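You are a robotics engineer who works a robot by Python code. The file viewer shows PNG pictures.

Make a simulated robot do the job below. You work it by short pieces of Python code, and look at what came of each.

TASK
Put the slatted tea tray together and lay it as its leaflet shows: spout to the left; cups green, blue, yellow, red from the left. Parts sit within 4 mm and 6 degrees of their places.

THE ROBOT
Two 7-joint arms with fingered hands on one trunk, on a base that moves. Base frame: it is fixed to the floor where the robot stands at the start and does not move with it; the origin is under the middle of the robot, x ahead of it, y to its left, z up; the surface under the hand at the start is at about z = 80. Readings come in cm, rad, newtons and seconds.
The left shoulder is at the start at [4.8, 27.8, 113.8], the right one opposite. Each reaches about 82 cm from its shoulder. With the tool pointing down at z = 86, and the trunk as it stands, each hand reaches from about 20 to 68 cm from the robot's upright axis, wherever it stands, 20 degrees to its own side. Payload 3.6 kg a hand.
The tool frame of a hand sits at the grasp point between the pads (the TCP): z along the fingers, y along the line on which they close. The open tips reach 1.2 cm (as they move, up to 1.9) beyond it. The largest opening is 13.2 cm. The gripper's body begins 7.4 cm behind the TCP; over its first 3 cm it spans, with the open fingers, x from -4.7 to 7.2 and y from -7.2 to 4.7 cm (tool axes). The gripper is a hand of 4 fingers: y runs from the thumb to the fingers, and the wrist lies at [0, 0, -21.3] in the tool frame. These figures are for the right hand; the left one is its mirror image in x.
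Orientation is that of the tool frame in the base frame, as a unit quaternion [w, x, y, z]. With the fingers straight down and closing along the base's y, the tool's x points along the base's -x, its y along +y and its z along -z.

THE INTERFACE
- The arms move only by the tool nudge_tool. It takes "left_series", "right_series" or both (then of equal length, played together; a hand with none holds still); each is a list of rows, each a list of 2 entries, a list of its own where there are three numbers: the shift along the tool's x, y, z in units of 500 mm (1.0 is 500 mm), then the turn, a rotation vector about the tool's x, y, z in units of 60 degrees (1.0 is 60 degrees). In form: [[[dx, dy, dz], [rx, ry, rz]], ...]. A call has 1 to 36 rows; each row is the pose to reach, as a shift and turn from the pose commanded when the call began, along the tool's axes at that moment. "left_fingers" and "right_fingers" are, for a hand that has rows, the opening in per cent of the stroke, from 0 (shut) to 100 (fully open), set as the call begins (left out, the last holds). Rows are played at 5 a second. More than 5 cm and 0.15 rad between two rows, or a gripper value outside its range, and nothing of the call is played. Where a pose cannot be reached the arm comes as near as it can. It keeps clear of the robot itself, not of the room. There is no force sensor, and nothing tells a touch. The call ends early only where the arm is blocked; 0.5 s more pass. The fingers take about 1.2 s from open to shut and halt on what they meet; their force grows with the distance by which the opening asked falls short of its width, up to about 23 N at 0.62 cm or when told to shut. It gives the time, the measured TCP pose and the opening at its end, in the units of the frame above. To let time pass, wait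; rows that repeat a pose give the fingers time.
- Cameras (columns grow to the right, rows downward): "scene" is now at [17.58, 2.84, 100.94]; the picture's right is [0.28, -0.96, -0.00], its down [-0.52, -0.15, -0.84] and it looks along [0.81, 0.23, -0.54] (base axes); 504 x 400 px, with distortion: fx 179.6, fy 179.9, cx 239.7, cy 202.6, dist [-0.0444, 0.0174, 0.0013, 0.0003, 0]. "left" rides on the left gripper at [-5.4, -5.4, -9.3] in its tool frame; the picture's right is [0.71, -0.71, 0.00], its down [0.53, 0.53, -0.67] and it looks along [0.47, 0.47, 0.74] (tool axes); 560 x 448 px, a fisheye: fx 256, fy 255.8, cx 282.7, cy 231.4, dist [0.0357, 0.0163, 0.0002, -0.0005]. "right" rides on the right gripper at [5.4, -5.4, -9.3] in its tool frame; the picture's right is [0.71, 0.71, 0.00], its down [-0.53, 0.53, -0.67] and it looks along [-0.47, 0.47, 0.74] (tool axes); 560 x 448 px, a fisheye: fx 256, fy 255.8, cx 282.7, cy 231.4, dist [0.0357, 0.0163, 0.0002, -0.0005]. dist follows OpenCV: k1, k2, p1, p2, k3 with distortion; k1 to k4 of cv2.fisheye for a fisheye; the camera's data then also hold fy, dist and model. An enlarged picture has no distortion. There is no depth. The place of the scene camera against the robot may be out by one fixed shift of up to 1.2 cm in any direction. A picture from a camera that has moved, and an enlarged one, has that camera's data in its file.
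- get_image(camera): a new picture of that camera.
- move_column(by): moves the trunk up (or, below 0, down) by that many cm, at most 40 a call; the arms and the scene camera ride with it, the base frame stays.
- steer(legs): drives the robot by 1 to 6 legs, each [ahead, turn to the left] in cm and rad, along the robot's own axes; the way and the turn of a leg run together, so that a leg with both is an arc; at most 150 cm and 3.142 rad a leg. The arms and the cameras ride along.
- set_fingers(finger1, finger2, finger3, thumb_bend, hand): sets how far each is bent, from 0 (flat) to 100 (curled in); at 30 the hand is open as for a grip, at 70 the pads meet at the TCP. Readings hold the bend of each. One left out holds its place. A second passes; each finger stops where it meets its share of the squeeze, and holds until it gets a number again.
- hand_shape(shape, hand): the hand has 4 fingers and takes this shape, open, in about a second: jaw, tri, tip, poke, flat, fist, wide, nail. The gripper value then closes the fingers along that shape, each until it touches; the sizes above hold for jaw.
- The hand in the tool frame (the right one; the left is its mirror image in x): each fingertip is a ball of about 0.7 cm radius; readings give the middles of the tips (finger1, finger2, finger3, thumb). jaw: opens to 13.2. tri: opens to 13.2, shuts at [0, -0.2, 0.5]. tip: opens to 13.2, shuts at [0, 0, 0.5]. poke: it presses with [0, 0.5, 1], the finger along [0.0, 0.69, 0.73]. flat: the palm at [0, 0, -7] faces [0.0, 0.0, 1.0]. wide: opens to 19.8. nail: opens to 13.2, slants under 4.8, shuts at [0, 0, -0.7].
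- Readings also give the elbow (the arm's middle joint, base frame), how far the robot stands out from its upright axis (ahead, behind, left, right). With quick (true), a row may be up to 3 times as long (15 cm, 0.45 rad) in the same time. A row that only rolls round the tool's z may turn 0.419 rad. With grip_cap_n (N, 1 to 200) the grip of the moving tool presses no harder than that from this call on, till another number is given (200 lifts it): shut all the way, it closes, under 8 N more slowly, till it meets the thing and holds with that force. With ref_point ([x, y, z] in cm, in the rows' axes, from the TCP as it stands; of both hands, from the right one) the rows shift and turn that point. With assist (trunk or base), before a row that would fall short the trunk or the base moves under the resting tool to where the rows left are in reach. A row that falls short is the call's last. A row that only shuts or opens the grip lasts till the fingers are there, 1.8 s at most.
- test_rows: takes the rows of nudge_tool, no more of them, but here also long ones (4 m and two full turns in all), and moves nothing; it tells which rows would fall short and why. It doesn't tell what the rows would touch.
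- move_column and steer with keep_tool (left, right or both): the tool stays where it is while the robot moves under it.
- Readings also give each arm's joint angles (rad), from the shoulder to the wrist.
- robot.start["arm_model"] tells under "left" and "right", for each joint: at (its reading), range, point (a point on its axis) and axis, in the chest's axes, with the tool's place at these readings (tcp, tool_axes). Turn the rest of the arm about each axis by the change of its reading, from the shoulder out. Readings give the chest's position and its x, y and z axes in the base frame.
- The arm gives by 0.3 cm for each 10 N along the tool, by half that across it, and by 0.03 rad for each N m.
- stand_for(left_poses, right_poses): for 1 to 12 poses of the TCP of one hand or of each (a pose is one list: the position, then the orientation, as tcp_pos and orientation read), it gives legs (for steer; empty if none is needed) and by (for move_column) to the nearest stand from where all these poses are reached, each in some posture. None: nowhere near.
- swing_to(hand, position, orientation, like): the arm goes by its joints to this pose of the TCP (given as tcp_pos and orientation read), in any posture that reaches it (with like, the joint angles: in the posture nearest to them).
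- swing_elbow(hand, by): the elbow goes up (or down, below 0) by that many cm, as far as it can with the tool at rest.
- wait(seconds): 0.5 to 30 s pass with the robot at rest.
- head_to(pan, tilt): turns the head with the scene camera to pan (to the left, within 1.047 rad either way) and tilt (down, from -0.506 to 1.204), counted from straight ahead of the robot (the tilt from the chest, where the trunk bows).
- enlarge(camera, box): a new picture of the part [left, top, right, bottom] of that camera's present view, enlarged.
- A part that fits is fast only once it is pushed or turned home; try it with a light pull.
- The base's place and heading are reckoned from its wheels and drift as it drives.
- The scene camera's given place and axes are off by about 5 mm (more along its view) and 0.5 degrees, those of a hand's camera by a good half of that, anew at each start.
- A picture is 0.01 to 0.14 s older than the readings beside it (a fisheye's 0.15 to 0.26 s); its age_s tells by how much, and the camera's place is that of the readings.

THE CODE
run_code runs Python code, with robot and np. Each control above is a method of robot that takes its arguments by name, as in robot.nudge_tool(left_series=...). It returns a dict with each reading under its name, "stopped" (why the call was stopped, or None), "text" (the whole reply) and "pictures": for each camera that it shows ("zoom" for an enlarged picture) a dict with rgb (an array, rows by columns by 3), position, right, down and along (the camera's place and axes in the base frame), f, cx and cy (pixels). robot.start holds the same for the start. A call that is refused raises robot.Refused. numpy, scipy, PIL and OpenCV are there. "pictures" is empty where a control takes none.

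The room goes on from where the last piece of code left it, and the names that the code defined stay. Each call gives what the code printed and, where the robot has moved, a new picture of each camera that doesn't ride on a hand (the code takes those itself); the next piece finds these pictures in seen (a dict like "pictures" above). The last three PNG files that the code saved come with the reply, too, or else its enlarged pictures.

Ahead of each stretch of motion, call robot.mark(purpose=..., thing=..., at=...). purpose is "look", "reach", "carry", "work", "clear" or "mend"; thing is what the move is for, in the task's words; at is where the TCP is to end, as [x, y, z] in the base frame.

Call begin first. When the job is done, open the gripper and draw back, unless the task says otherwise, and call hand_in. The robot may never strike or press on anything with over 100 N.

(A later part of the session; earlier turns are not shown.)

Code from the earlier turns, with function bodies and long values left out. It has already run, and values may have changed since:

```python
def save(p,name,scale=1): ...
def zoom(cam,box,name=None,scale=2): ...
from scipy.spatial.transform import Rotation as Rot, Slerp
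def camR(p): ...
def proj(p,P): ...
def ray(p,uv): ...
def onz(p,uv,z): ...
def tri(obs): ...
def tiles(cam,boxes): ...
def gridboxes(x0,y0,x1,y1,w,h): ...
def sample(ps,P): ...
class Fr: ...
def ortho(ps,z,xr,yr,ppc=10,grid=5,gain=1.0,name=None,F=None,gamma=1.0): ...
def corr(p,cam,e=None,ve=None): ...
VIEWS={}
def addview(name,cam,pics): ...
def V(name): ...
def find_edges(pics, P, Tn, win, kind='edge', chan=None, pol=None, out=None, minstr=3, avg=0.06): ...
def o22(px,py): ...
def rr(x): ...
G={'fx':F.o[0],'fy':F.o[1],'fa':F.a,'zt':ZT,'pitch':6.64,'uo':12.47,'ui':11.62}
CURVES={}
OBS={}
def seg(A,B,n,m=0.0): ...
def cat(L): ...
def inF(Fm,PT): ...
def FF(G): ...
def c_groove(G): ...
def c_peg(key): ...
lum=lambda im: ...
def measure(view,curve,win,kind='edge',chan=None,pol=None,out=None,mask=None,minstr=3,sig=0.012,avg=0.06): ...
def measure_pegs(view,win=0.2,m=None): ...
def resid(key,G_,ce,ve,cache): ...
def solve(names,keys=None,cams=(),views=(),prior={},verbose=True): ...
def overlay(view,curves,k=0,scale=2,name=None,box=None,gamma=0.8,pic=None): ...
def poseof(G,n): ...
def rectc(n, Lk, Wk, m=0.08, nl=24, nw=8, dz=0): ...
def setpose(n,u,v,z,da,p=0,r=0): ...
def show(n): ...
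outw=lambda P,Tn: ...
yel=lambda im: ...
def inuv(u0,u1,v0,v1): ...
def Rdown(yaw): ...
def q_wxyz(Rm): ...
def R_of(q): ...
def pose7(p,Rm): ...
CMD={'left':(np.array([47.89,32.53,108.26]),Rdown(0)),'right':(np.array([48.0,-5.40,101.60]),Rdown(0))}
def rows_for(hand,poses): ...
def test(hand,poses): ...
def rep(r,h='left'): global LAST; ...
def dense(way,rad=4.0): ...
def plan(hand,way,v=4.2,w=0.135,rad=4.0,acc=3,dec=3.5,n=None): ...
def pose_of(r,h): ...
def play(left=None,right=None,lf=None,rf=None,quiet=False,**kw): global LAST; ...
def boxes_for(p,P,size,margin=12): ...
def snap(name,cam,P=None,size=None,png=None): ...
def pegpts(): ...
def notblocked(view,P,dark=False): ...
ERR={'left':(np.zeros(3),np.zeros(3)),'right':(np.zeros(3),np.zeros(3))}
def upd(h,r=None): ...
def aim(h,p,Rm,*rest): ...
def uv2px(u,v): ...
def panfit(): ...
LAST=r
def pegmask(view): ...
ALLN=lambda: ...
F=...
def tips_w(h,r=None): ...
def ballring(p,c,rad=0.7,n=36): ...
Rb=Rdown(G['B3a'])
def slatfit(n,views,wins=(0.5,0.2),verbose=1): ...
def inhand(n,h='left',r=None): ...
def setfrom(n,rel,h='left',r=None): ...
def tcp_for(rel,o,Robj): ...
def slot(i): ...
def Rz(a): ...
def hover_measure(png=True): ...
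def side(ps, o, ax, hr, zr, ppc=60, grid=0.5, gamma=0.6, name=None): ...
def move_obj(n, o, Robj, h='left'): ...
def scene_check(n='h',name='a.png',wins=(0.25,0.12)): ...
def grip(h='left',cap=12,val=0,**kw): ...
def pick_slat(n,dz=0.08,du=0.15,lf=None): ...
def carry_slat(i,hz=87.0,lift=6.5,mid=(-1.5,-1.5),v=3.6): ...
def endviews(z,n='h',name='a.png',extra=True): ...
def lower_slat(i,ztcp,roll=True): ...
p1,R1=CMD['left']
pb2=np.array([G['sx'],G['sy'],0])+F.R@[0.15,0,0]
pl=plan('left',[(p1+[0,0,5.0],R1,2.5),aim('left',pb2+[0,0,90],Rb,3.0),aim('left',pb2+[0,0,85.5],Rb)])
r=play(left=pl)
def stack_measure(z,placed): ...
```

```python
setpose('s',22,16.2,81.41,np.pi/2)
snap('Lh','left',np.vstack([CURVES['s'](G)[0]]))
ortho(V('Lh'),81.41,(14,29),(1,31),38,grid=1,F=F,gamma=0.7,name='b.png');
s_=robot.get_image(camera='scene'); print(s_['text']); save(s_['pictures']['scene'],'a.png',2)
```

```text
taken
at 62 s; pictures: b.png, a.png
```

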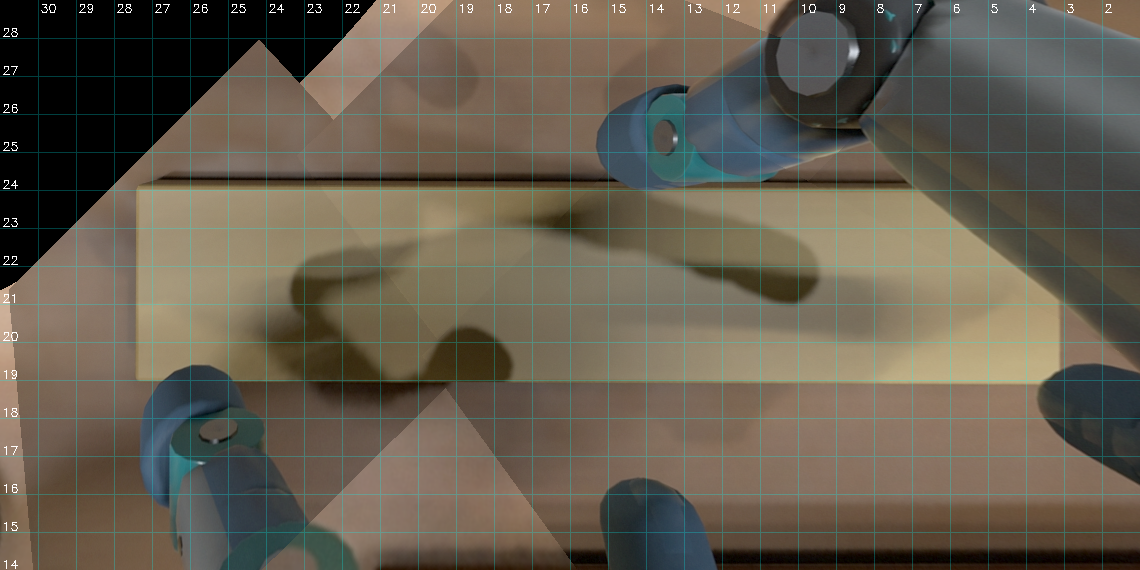

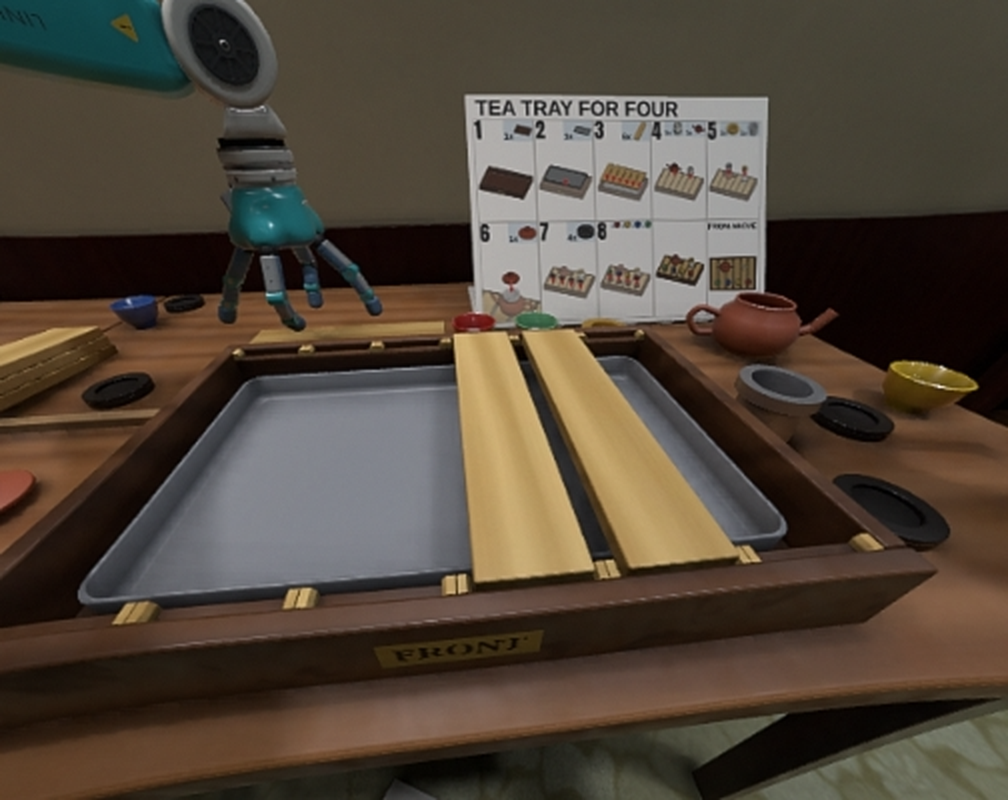

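```python
def snap(name,cam,P=None,size=None,png=None):
    size=size or ((126,100) if cam=='scene' else (160,160))
    p=robot.get_image(camera=cam)['pictures'][cam]
    for i in range(25):
        q=robot.get_image(camera=cam)['pictures'][cam]
        same=q['age_s']==p['age_s'] and np.allclose(q['position'],p['position']); p=q
        if same: break
    T_=tiles(cam,boxes_for(corr(p,cam),P,size)) if P is not None else []
    addview(name,cam,T_+[p]); VIEWS[name]['full']=p; VIEWS[name]['read']=LAST
    for k in [k for k in OBS if k[0]==name]: OBS.pop(k)
    if png: save(p,png,2)
    return len(T_)
setpose('s',21.5,15.25,81.41,np.pi/2)
for win in(0.4,0.15):
    measure('Lh','s',win,'edge',yel,-1,outw,sig=0.03,minstr=4); solve(['sx','sy','sz','sa'],keys=[('Lh','s')],verbose=1,prior={'sz':(81.41,0.05)})
show('s')
assert abs(F.l([G['sx'],G['sy'],0])[0]-21.5)<0.3
REL=pick_slat('s',dz=0.1,du=0.0,lf=60); print(REL[0],REL[1].as_euler('ZYX',degrees=True))
assert 4.4<LAST['left_grip_width']<5.3
carry_slat(0,87.2)
hover_measure(); print(inhand('h')[0]); endviews(G['hz'],name='c.png')
```

```text
sx=49.881(0.009) sy=33.280(0.010) sz=81.393(0.015) sa=1.967(0.001)
Lh/s:53,0.004
sx=49.880(0.008) sy=33.280(0.010) sz=81.392(0.014) sa=1.967(0.001)
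Lh/s:51,0.003
s base [49.88  33.28  81.392] frame u,v [21.492 15.261] deg [89.795  0.     0.   ]
left N=7 t=63.5 pos [49.93 33.36 82.17] uv [21.569 15.315] err [ 0.004 -0.003  0.848] mrad [  5.  -25.    7.7] w 7.69 
  tips [[-9.55, -0.03, -0.83], [-0.05, 4.62, 0.47], [9.63, -0.01, -0.95], [0.03, -4.34, 0.5]] bend [6.0, 46.0, 6.0, 46.0] j [1.04, 1.058, -1.079, 1.587, -1.766, 1.438, 1.126] chest [0.67, -0.09, 112.29]
left N=1 t=68.6 pos [50.11 33.19 81.99] uv [21.669 15.089] err [ 0.184 -0.173  0.668] mrad [ -2.8 -15.    3.3] w 5.2 
  tips [[-7.55, -0.01, 0.39], [0.02, -1.3, -0.49], [7.6, -0.02, 0.35], [0.04, -2.18, 0.04]] bend [27.0, 81.0, 27.0, 59.0] j [1.04, 1.049, -1.079, 1.571, -1.759, 1.44, 1.112] chest [0.87, -0.06, 112.3]
[-0.175  0.185  0.595] [-179.875    0.318 -179.237]
18 every row is in reach
left N=18 t=72.7 pos [42.25 -4.52 87.75] uv [ -0.26  -16.581] err [-0.117  0.001  0.102] mrad [-4.   0.4 -3.5] w 0.0 
  tips [[-9.6, 0.05, -0.87], [0.08, 0.22, 0.5], [9.6, 0.06, -0.88], [0.05, -1.07, 0.51]] bend [6.0, 72.0, 6.0, 67.0] j [1.463, 0.241, -1.23, 1.422, -1.733, 1.574, 0.271] chest [0.94, 0.05, 112.33]
(array([0, 1, 1, 1, 1, 1, 1, 0, 0, 0]), 41)
(array([1, 1, 1, 1, 1, 1, 1, 1, 1, 1]), 61)
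h base [42.578 -4.314 86.945] frame u,v [  0.123 -16.52 ] deg [-0.196  0.126 -0.152]
hx=42.483(0.203) hy=-4.297(0.096) hz=86.969(0.042) ha=0.397(0.003) hp=0.002(0.004) hr=-0.003(0.012)
Lh/groove:18,0.006 Lh/pegi:11,0.003 Lh/pego:12,0.008 Sh/groove:21,0.006 Sh/pegi:20,0.008 Sh/pego:20,0.018 Lh/h:3,0.023 Sh/h:12,0.004
h base [42.483 -4.297 86.969] frame u,v [  0.042 -16.467] deg [-0.195  0.131 -0.184]
ve [-0.    -0.     0.001 -0.077  0.001  0.02 ] [ 0.     0.    -0.001  0.005  0.025  0.027]
[-0.307  0.128  0.777]
at 73 s; pictures: scene, a.png, b.png, c.png
```

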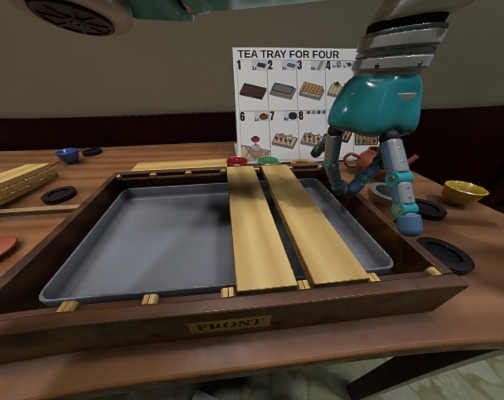

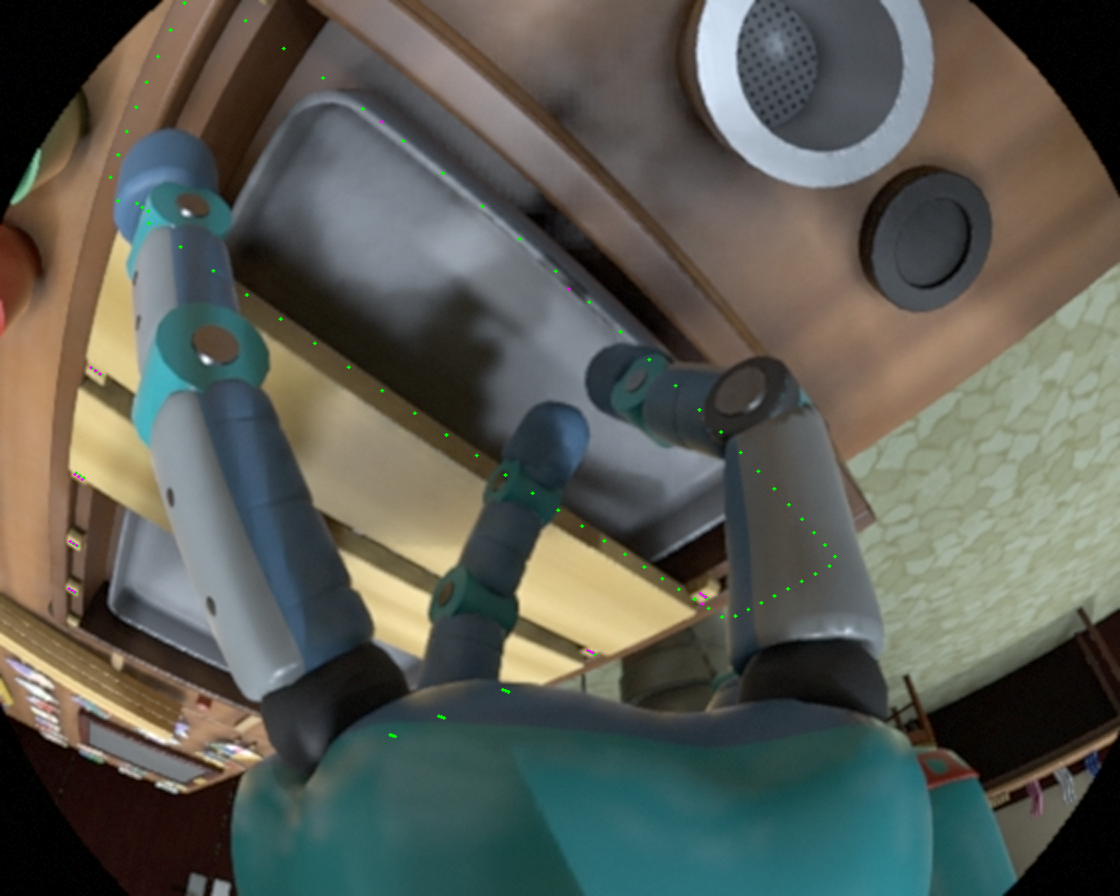

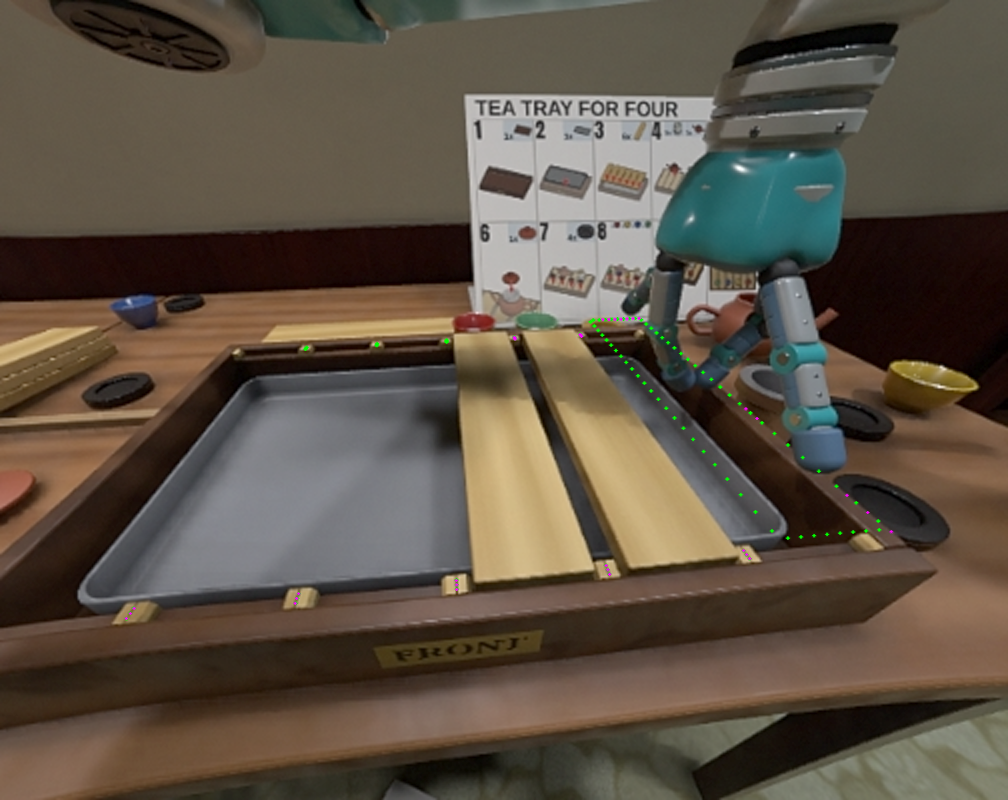

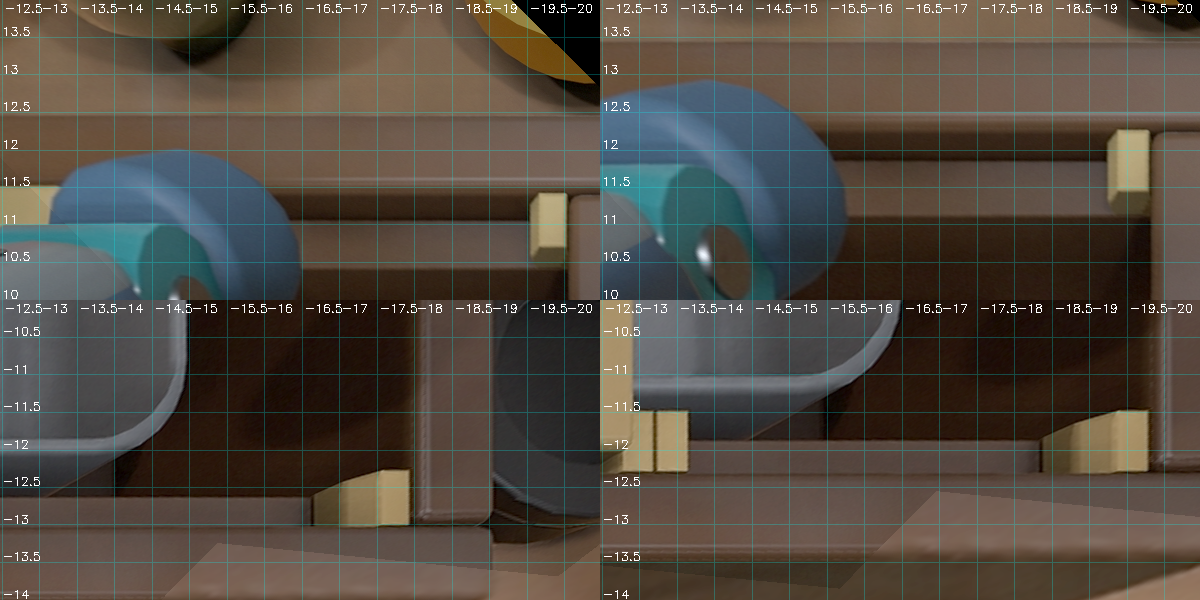

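```python
snap('Sh','scene',F.w([[22+du,v,81.4] for du in(-2,4) for v in(2,8,15,22,28)]))
ortho(V('Sh'),81.41,(14,32),(-4,33),31,grid=1,F=F,gamma=0.7,name='b.png');
```

```text
at 73 s; pictures: b.png
```

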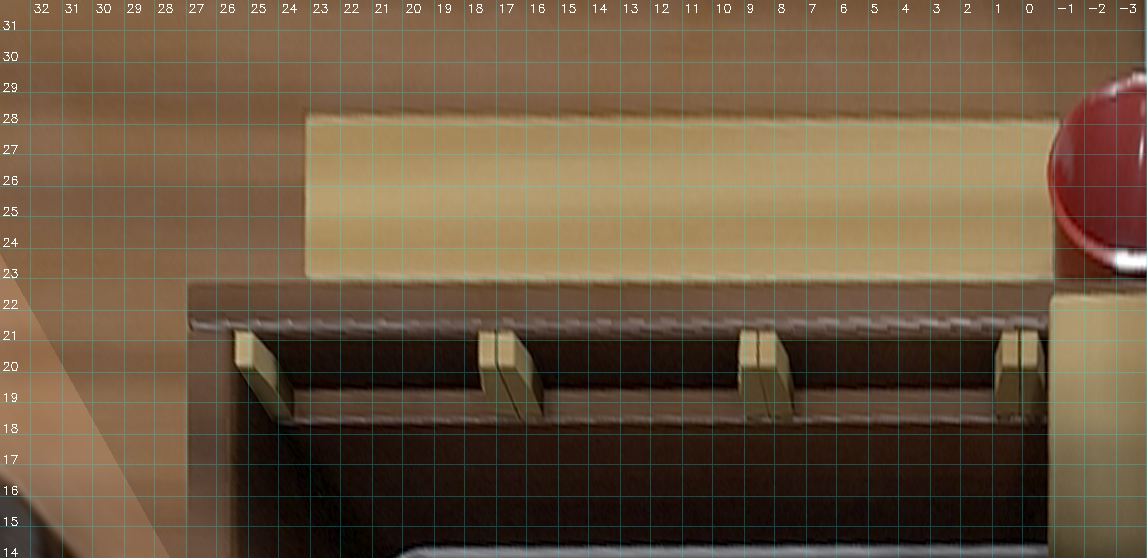

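```python
setpose('s',25.55,11.0,81.40,np.pi/2)
p1,R1=CMD['left']; ERR['left']=(np.array([0,-0.05,0.15]),np.zeros(3))
pb2=np.array([G['sx'],G['sy'],0])
robot.mark(purpose="mend",thing="slat",at=[pb2[0],pb2[1],81.5])
pl=plan('left',[(p1+F.R@[1,3,4.0],R1*Rot.from_rotvec((R1.inv()*Rb).as_rotvec()*0.15),3.0),aim('left',pb2+[0,0,91.5]+F.R@[-2,1,0],Rb,3.0),aim('left',pb2+[0,0,85.0],Rb)])
print(test('left',pl).split('\n')[0])
r=play(left=pl,lf=60)
def slat_on_table(z,tilt=False):
    snap('Lh','left',CURVES['s'](G)[0])
    for win in(0.6,0.3,0.15):
        measure('Lh','s',win,'edge',yel,-1,outw,sig=0.03,minstr=4); solve(['sx','sy','sz','sa']+(['sp','sr'] if tilt else []),keys=[('Lh','s')],verbose=win<0.2,prior={'sz':(z,0.05),'sr':(0,0.003)} if tilt else {'sz':(z,0.05)})
    show('s')
slat_on_table(81.4); overlay('Lh',['s'],k=-1,name='a.png');
```

```text
every row is in reach
left N=17 t=76.5 pos [55.29 31.05 85.  ] uv [25.606 11.1  ] err [0.012 0.064 0.15 ] mrad [-4.4  0.5 -1.6] w 7.96 
  tips [[-9.6, 0.05, -0.87], [0.01, 4.64, 0.51], [9.6, 0.06, -0.88], [0.0, -4.69, 0.63]] bend [6.0, 46.0, 6.0, 46.0] j [1.187, 0.906, -1.098, 1.318, -1.716, 1.513, 1.025] chest [0.95, 0.05, 112.32]
sx=55.209(0.008) sy=30.724(0.011) sz=81.276(0.012) sa=1.964(0.001)
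Lh/s:53,0.003
s base [55.209 30.724 81.276] frame u,v [25.404 10.832] deg [89.59  0.    0.  ]
at 77 s; pictures: scene, a.png
```

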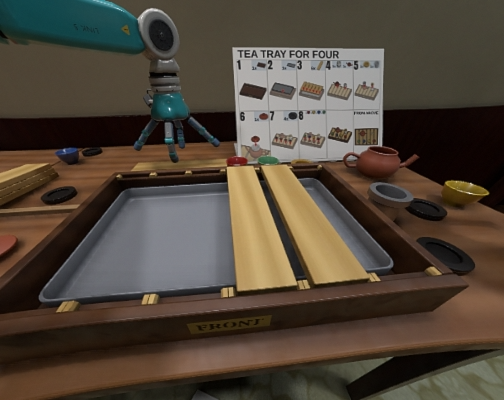

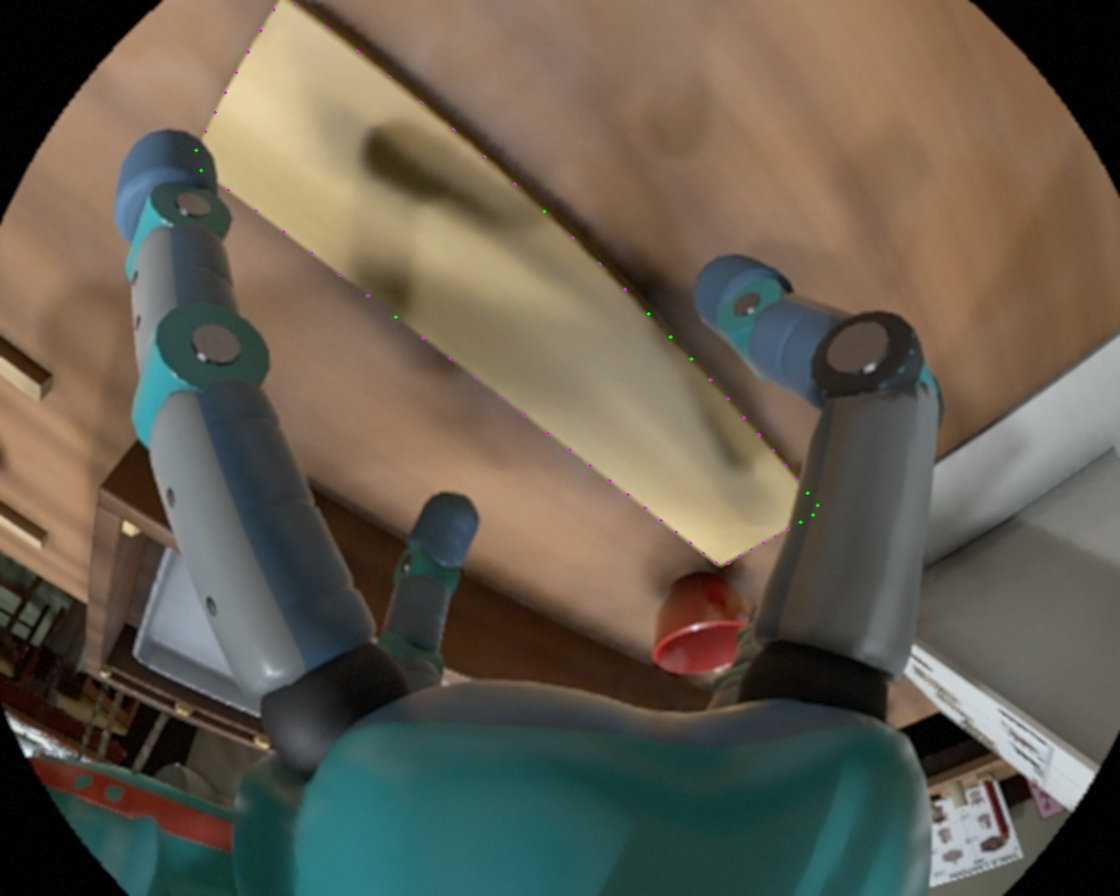

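```python
def pick_slat(n='s',dz=0.08,du=0.0,lf=None,tilt=False):
    upd('left'); o,M=poseof(G,n); Rg=Rot.from_matrix(M)*Rdown(0)
    pt=o+M@[0,0,dz]+F.R@[du,0,0]
    robot.mark(purpose="reach",thing="slat",at=list(pt))
    e0=ERR['left'][0].copy()
    play(left=plan('left',[aim('left',pt,Rg)],v=1.5),lf=lf); upd('left')
    assert np.abs(ERR['left'][0]-e0).max()<0.35,'hand stopped short'
    slat_on_table(o[2],tilt); o2,_=poseof(G,n)
    assert np.linalg.norm(o2-o)<0.5 and len(OBS[('Lh','s')]['i'])>25,'slat moved'
    r=grip(); t=np.array(r['left_fingertips'])
    assert 2.5<t[1,1]<3.6 and -3.6<t[3,1]<-2.5,'bad pinch'
    return inhand(n)
G['sz']=81.35
REL=pick_slat(dz=0.1); print(REL[0],REL[1].as_euler('ZYX',degrees=True))
carry_slat(0,87.2)
hover_measure(); print(inhand('h')[0]); endviews(G['hz'],name='c.png')
```

```text
left N=6 t=78.0 pos [55.15 30.68 81.46] uv [25.333 10.814] err [-0.046  0.019  0.16 ] mrad [-5.6 -1.1  4.1] w 7.96 
  tips [[-9.6, 0.05, -0.87], [0.01, 4.64, 0.51], [9.6, 0.06, -0.88], [0.0, -4.69, 0.63]] bend [6.0, 46.0, 6.0, 46.0] j [1.141, 0.871, -1.121, 1.288, -1.751, 1.452, 1.019] chest [0.94, 0.05, 112.32]
sx=55.306(0.015) sy=30.861(0.014) sz=81.277(0.018) sa=1.966(0.001)
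Lh/s:43,0.006
s base [55.306 30.861 81.277] frame u,v [25.547 10.92 ] deg [89.699  0.     0.   ]
left N=1 t=79.7 pos [55.15 30.71 81.45] uv [25.344 10.841] err [-0.046  0.049  0.15 ] mrad [-5.6 -1.1  4.1] w 4.63 
  tips [[-9.27, 0.05, -0.73], [-0.02, 3.07, 0.53], [9.4, -0.06, -0.79], [0.01, -2.97, 0.5]] bend [8.0, 55.0, 7.0, 56.0] j [1.141, 0.871, -1.121, 1.288, -1.751, 1.452, 1.019] chest [0.96, 0.06, 112.32]
[-0.079 -0.202  0.173] [-179.781    0.095 -179.936]
18 every row is in reach
left N=18 t=83.7 pos [42.35 -4.07 87.36] uv [  0.008 -16.206] err [0.046 0.066 0.137] mrad [-0.3 -1.5 -1.3] w 4.68 
  tips [[-8.55, 0.0, -0.09], [-0.02, 3.07, 0.53], [8.79, 0.06, -0.35], [0.01, -2.97, 0.5]] bend [16.0, 55.0, 14.0, 56.0] j [1.466, 0.244, -1.25, 1.426, -1.726, 1.571, 0.278] chest [0.94, 0.05, 112.32]
(array([1, 0, 0, 0, 1, 1, 0, 0, 0, 0]), 5)
(array([1, 1, 1, 1, 1, 1, 1, 1, 1, 1]), 61)
h base [42.646 -4.139 87.095] frame u,v [  0.253 -16.385] deg [ 1.072 -0.163 -1.364]
hx=42.618(0.029) hy=-4.122(0.018) hz=87.112(0.023) ha=0.417(0.002) hp=-0.001(0.001) hr=-0.023(0.003)
Lh/groove:3,0.058 Lh/pegi:1,0.156 Lh/pego:1,0.106 Sh/groove:21,0.005 Sh/pegi:20,0.008 Sh/pego:20,0.019 Lh/h:22,0.032 Sh/h:46,0.013
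h base [42.618 -4.122 87.112] frame u,v [  0.234 -16.358] deg [ 0.969 -0.06  -1.292]
ve [ 0.     0.     0.001 -0.018  0.005  0.034] [ 0.     0.    -0.001  0.01   0.015  0.03 ]
[-0.226 -0.152  0.248]
at 84 s; pictures: scene, a.png, b.png, c.png
```

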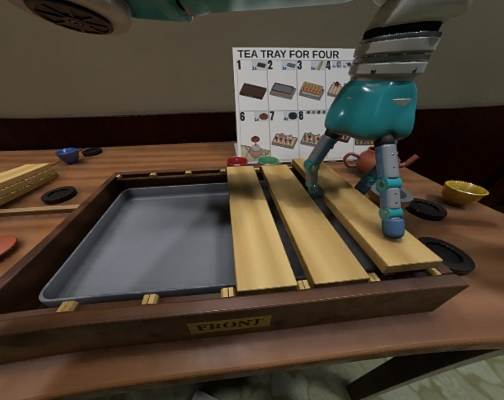

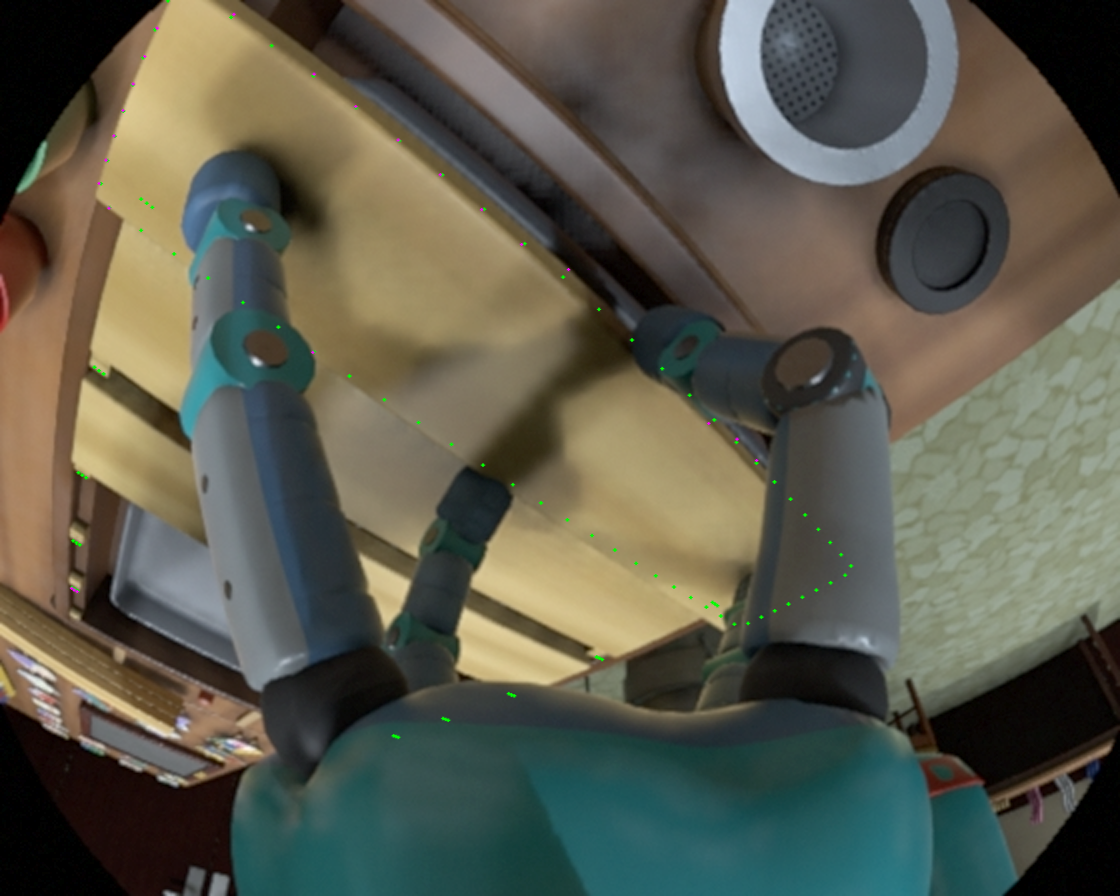

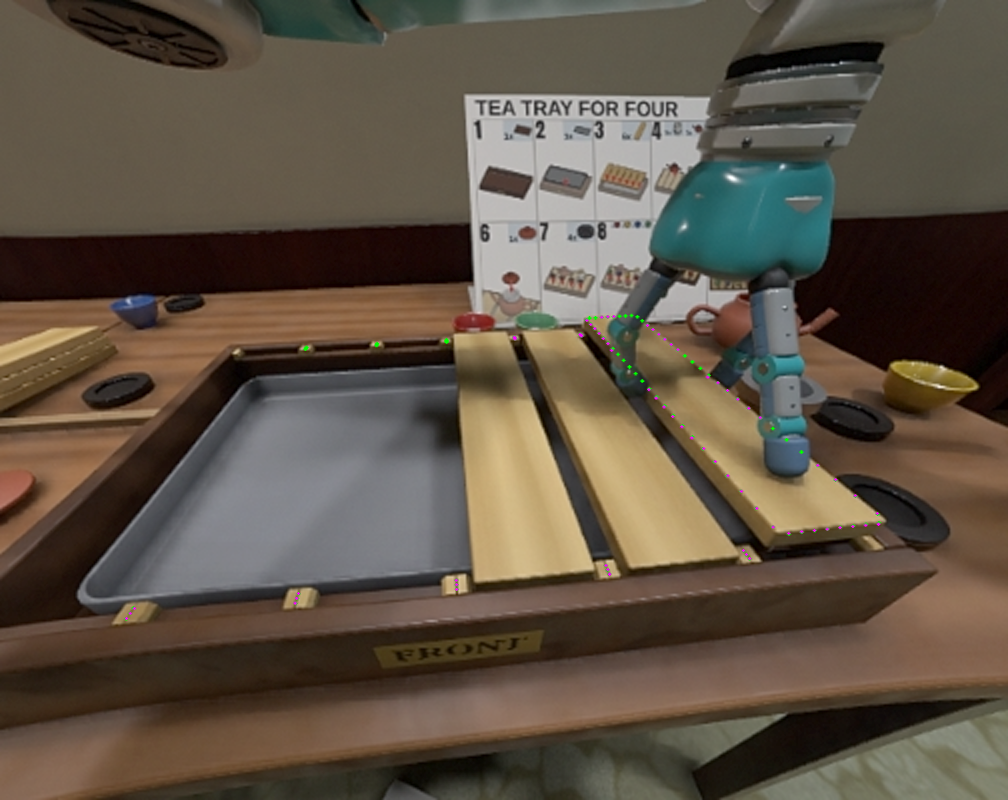

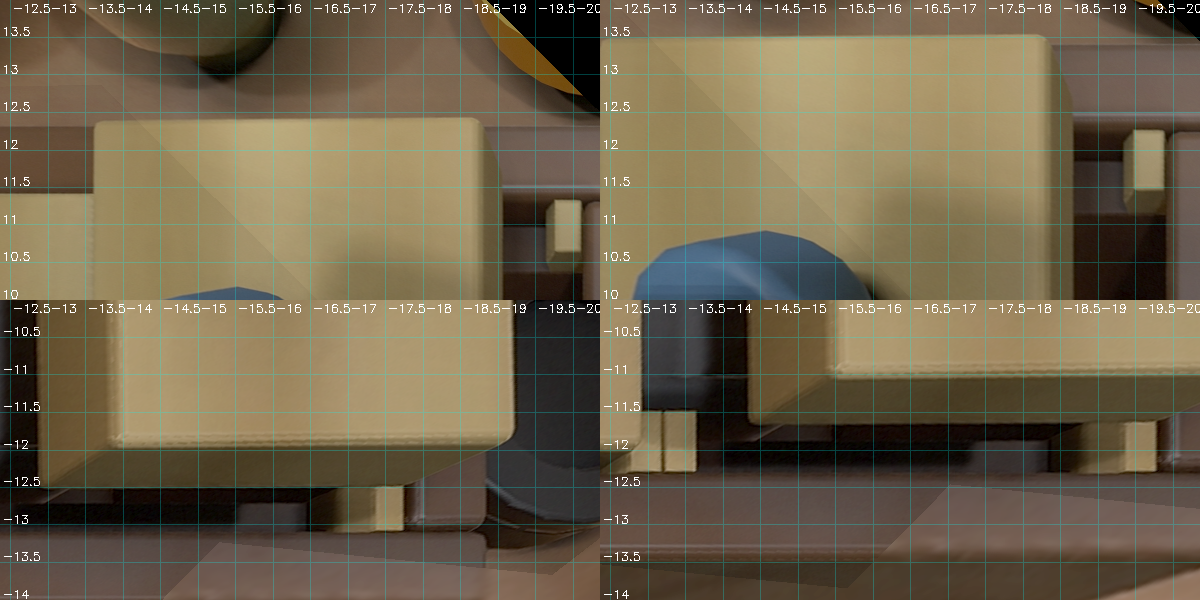

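```python
REL=inhand('h')
tg=move_obj('h',F.w([0,slot(0),86.9]),Rot.from_euler('ZYX',[G['fa'],0,np.radians(-0.5)]))
r=play(left=plan('left',[tg],v=0.3))
def scene_check(n='h',wins=(0.25,0.12)):
    CURVES[n]=rectc(n,'slL','slW')
    snap('Sh','scene',np.vstack([CURVES[n](G)[0],pegpts()[5:]])); snap('Lh','left',CURVES[n](G)[0])
    measure_pegs('Sh',0.15); solve([],keys=[k for k in OBS if k[0]=='Sh'],views=['Sh'],verbose=0)
    for win in wins:
        measure('Sh',n,win,'edge',yel,-1,outw,sig=0.03,minstr=4); measure('Lh',n,win,'edge',yel,-1,outw,sig=0.03,minstr=6)
        solve([n+k for k in'xyzapr'],keys=[('Lh',n),('Sh',n)],views=['Lh'],verbose=win==wins[-1])
    show(n)
setfrom('h',REL); scene_check(); endviews(G['hz'])
```

```text
left N=4 t=84.8 pos [42.11 -4.27 87.26] uv [ -0.291 -16.296] err [-0.035  0.083  0.247] mrad [-5.5 -2.4 -0.5] w 4.68 
  tips [[-8.55, 0.0, -0.09], [-0.02, 3.07, 0.53], [8.79, 0.06, -0.35], [0.01, -2.97, 0.5]] bend [16.0, 55.0, 14.0, 56.0] j [1.47, 0.232, -1.255, 1.41, -1.723, 1.574, 0.258] chest [0.95, 0.05, 112.32]
hx=42.251(0.021) hy=-4.178(0.015) hz=87.121(0.016) ha=0.387(0.001) hp=0.011(0.001) hr=-0.007(0.003)
Lh/h:22,0.007 Sh/h:46,0.006
h base [42.251 -4.178 87.121] frame u,v [ -0.125 -16.267] deg [-0.756  0.608 -0.373]
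at 85 s; pictures: scene, a.png
```

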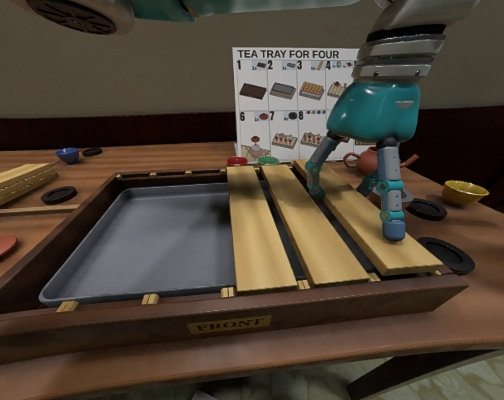

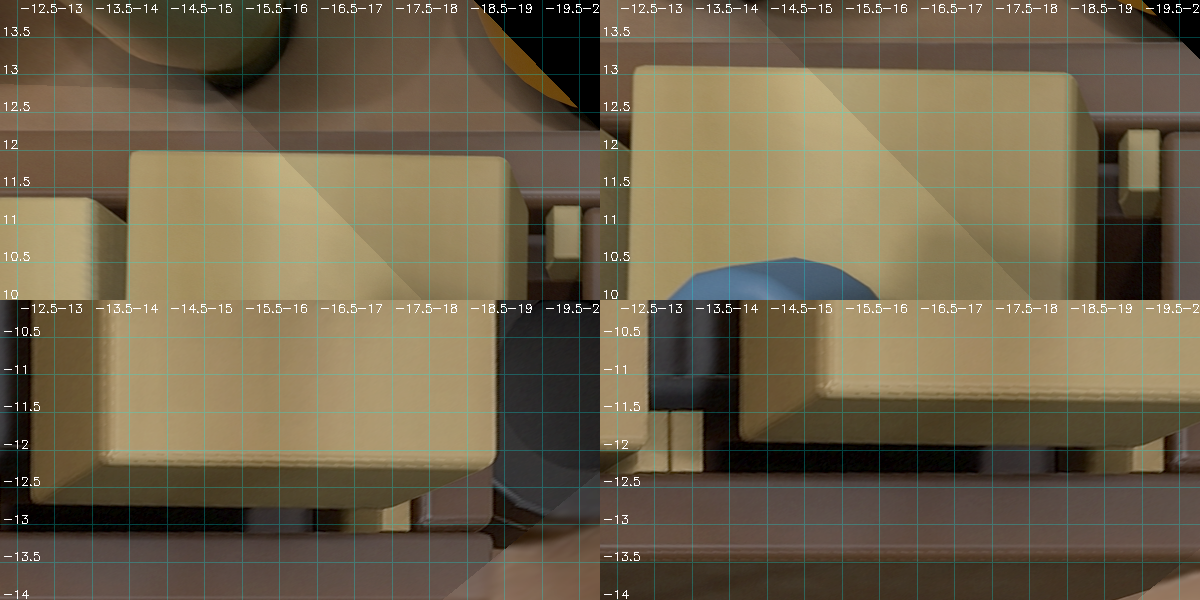

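```python
print(REL[0],REL[1].as_euler('ZYX',degrees=True)); REL=inhand('h'); print(REL[0],REL[1].as_euler('ZYX',degrees=True))
tg=move_obj('h',F.w([0,slot(0),86.85]),Rot.from_euler('ZYX',[G['fa']-np.radians(0.1),np.radians(0.1),np.radians(-0.4)]))
r=play(left=plan('left',[tg],v=0.25))
setfrom('h',REL); scene_check(); endviews(G['hz']); R2_=inhand('h'); print(R2_[0],R2_[1].as_euler('ZYX',degrees=True))
```

```text
[-0.226 -0.152  0.248] [179.176   0.084 178.82 ]
[-0.166  0.031  0.139] [179.983  -0.449 179.245]
left N=5 t=85.9 pos [42.22 -4.48 86.97] uv [ -0.272 -16.533] err [-0.13   0.038  0.23 ] mrad [ 2.5  2.  -1.8] w 4.68 
  tips [[-8.55, 0.0, -0.09], [-0.02, 3.07, 0.53], [8.79, 0.06, -0.35], [0.01, -2.97, 0.5]] bend [16.0, 55.0, 14.0, 56.0] j [1.471, 0.22, -1.264, 1.391, -1.728, 1.576, 0.264] chest [0.95, 0.05, 112.32]
hx=42.364(0.021) hy=-4.267(0.016) hz=86.863(0.018) ha=0.395(0.001) hp=0.003(0.001) hr=0.000(0.003)
Lh/h:25,0.002 Sh/h:45,0.006
h base [42.364 -4.267 86.863] frame u,v [ -0.056 -16.393] deg [-0.298  0.18   0.011]
[-0.214  0.139  0.11 ] [-179.89    -0.471  179.134]
at 86 s; pictures: scene, a.png
```

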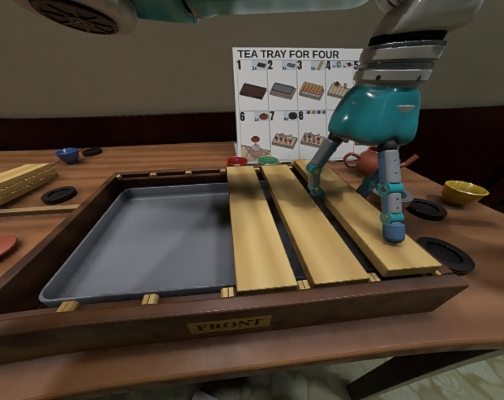

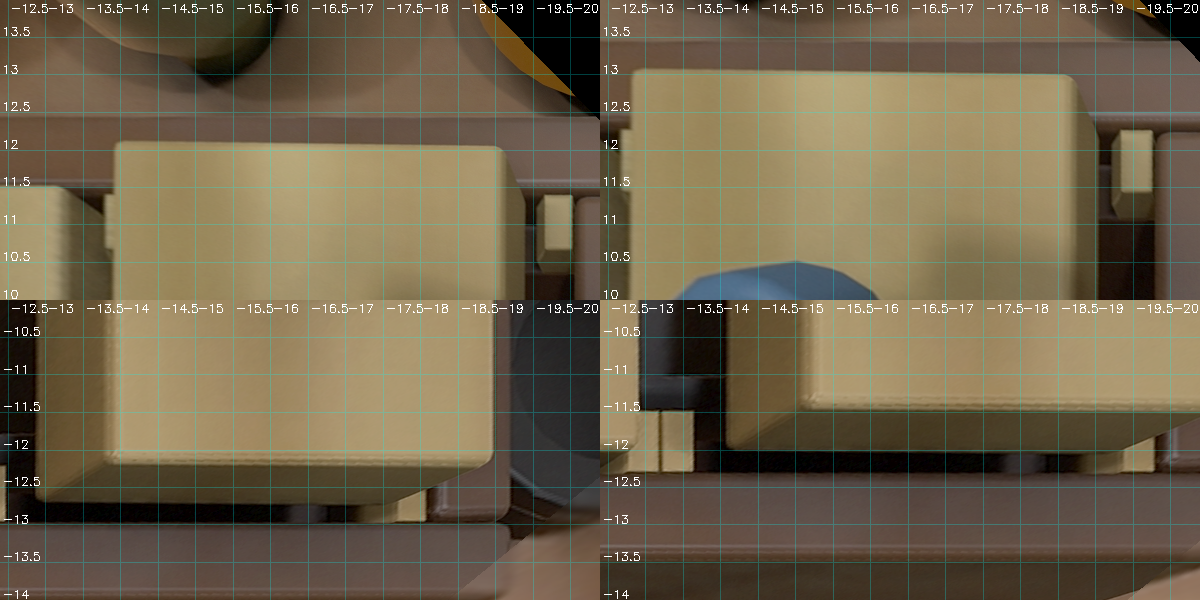

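```python
REL=R2_
tg=move_obj('h',F.w([0,slot(0)+0.02,86.40]),Rot.from_euler('ZYX',[G['fa']-np.radians(0.1),np.radians(0.1),np.radians(0)]))
r=play(left=plan('left',[tg],v=0.25))
setfrom('h',REL); scene_check(); endviews(G['hz']); R2_=inhand('h'); print(R2_[0],R2_[1].as_euler('ZYX',degrees=True))
```

```text
left N=5 t=87.2 pos [42.23 -4.52 86.55] uv [ -0.278 -16.573] err [-0.205  0.054  0.273] mrad [0.6 0.9 0.6] w 4.67 
  tips [[-8.48, 0.02, -0.04], [-0.02, 3.07, 0.53], [8.83, -0.01, -0.19], [-0.07, -2.84, 0.55]] bend [18.0, 55.0, 14.0, 56.0] j [1.468, 0.215, -1.267, 1.381, -1.733, 1.567, 0.265] chest [0.89, 0.07, 112.33]
hx=42.494(0.023) hy=-4.360(0.015) hz=86.440(0.018) ha=0.402(0.001) hp=0.000(0.001) hr=-0.006(0.003)
Lh/h:18,0.004 Sh/h:47,0.007
h base [42.494 -4.36  86.44 ] frame u,v [  0.028 -16.529] deg [ 0.095  0.015 -0.344]
[-0.305  0.042  0.113] [-179.948   -0.399  178.916]
at 87 s; pictures: scene, a.png
```

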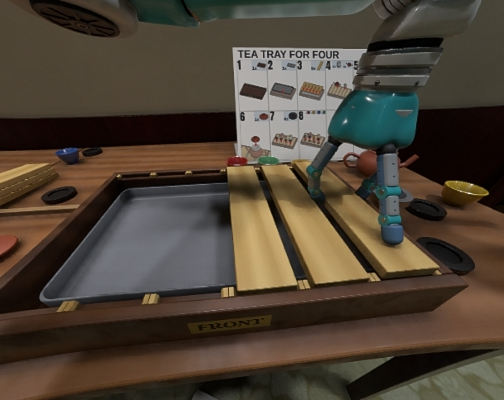

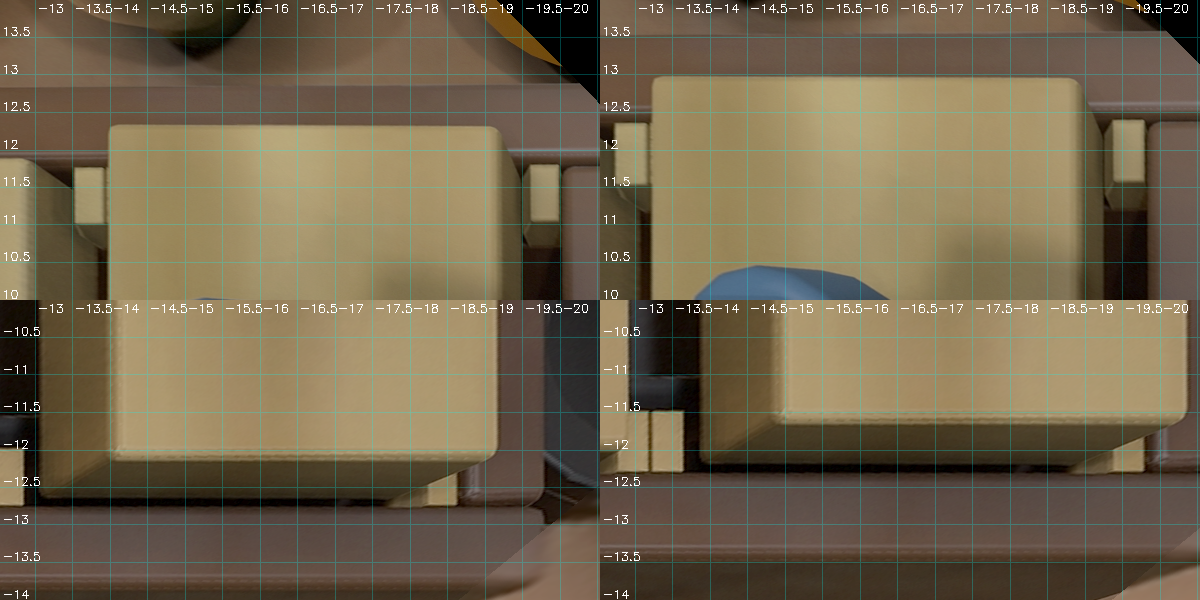

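```python
robot.mark(purpose="clear",thing="slat",at=list(F.w([0,-16.5,90])))
r=robot.set_fingers(finger2=53,thumb_bend=50,hand='left'); rep(r)
setpose('h',0,slot(0),86.0,0); scene_check(); endviews(G['hz'])
# left stack from the old views
Fo=Fr(35.695,10.573,0.401)
def pt(view,u,v): 
    return V(view)[0],None
G_=[]
setpose('A',12.3,44.9,84.8,0,np.radians(4.0)); CURVES['A']=rectc('A','slL','slW')
for win in(1.0,0.5,0.2):
    for v in('L0','S2'): measure(v,'A',win,'edge',yel,-1,outw,sig=0.03,minstr=4)
    solve(['A'+k for k in'xyzapr'],keys=[('L0','A'),('S2','A')],verbose=win<0.3)
show('A'); overlay('L0',['A'],k=-1,name='b.png',scale=2); overlay('S2',['A'],k=13,name='c.png',scale=2);
```

```text
t 88.4 stopped None left [42.29, -4.72, 86.55] [0.002, -0.201, 0.98, 0.007] w 7.73 bend [23.0, 53.0, 18.0, 46.0] 
 tips [[-8.06, -0.07, 0.22], [-0.02, 3.51, 0.53], [8.35, -0.01, 0.16], [-0.04, -4.72, 0.53]] 
 j [1.466, 0.213, -1.269, 1.381, -1.735, 1.567, 0.267] chest [0.92, 0.05, 112.32] base [0.04, 0.31, 0.0]
hx=42.444(0.020) hy=-4.257(0.014) hz=86.001(0.016) ha=0.403(0.001) hp=-0.001(0.001) hr=-0.006(0.003)
Lh/h:26,0.008 Sh/h:49,0.009
h base [42.444 -4.257 86.001] frame u,v [  0.021 -16.415] deg [ 0.176 -0.075 -0.344]
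Ax=30.061(0.009) Ay=57.073(0.012) Az=84.615(0.007) Aa=0.400(0.001) Ap=0.062(0.001) Ar=0.007(0.002)
L0/A:64,0.006 S2/A:62,0.018
A base [30.061 57.073 84.615] frame u,v [12.506 44.895] deg [0.012 3.567 0.375]
at 88 s; pictures: scene, a.png, b.png, c.png
```

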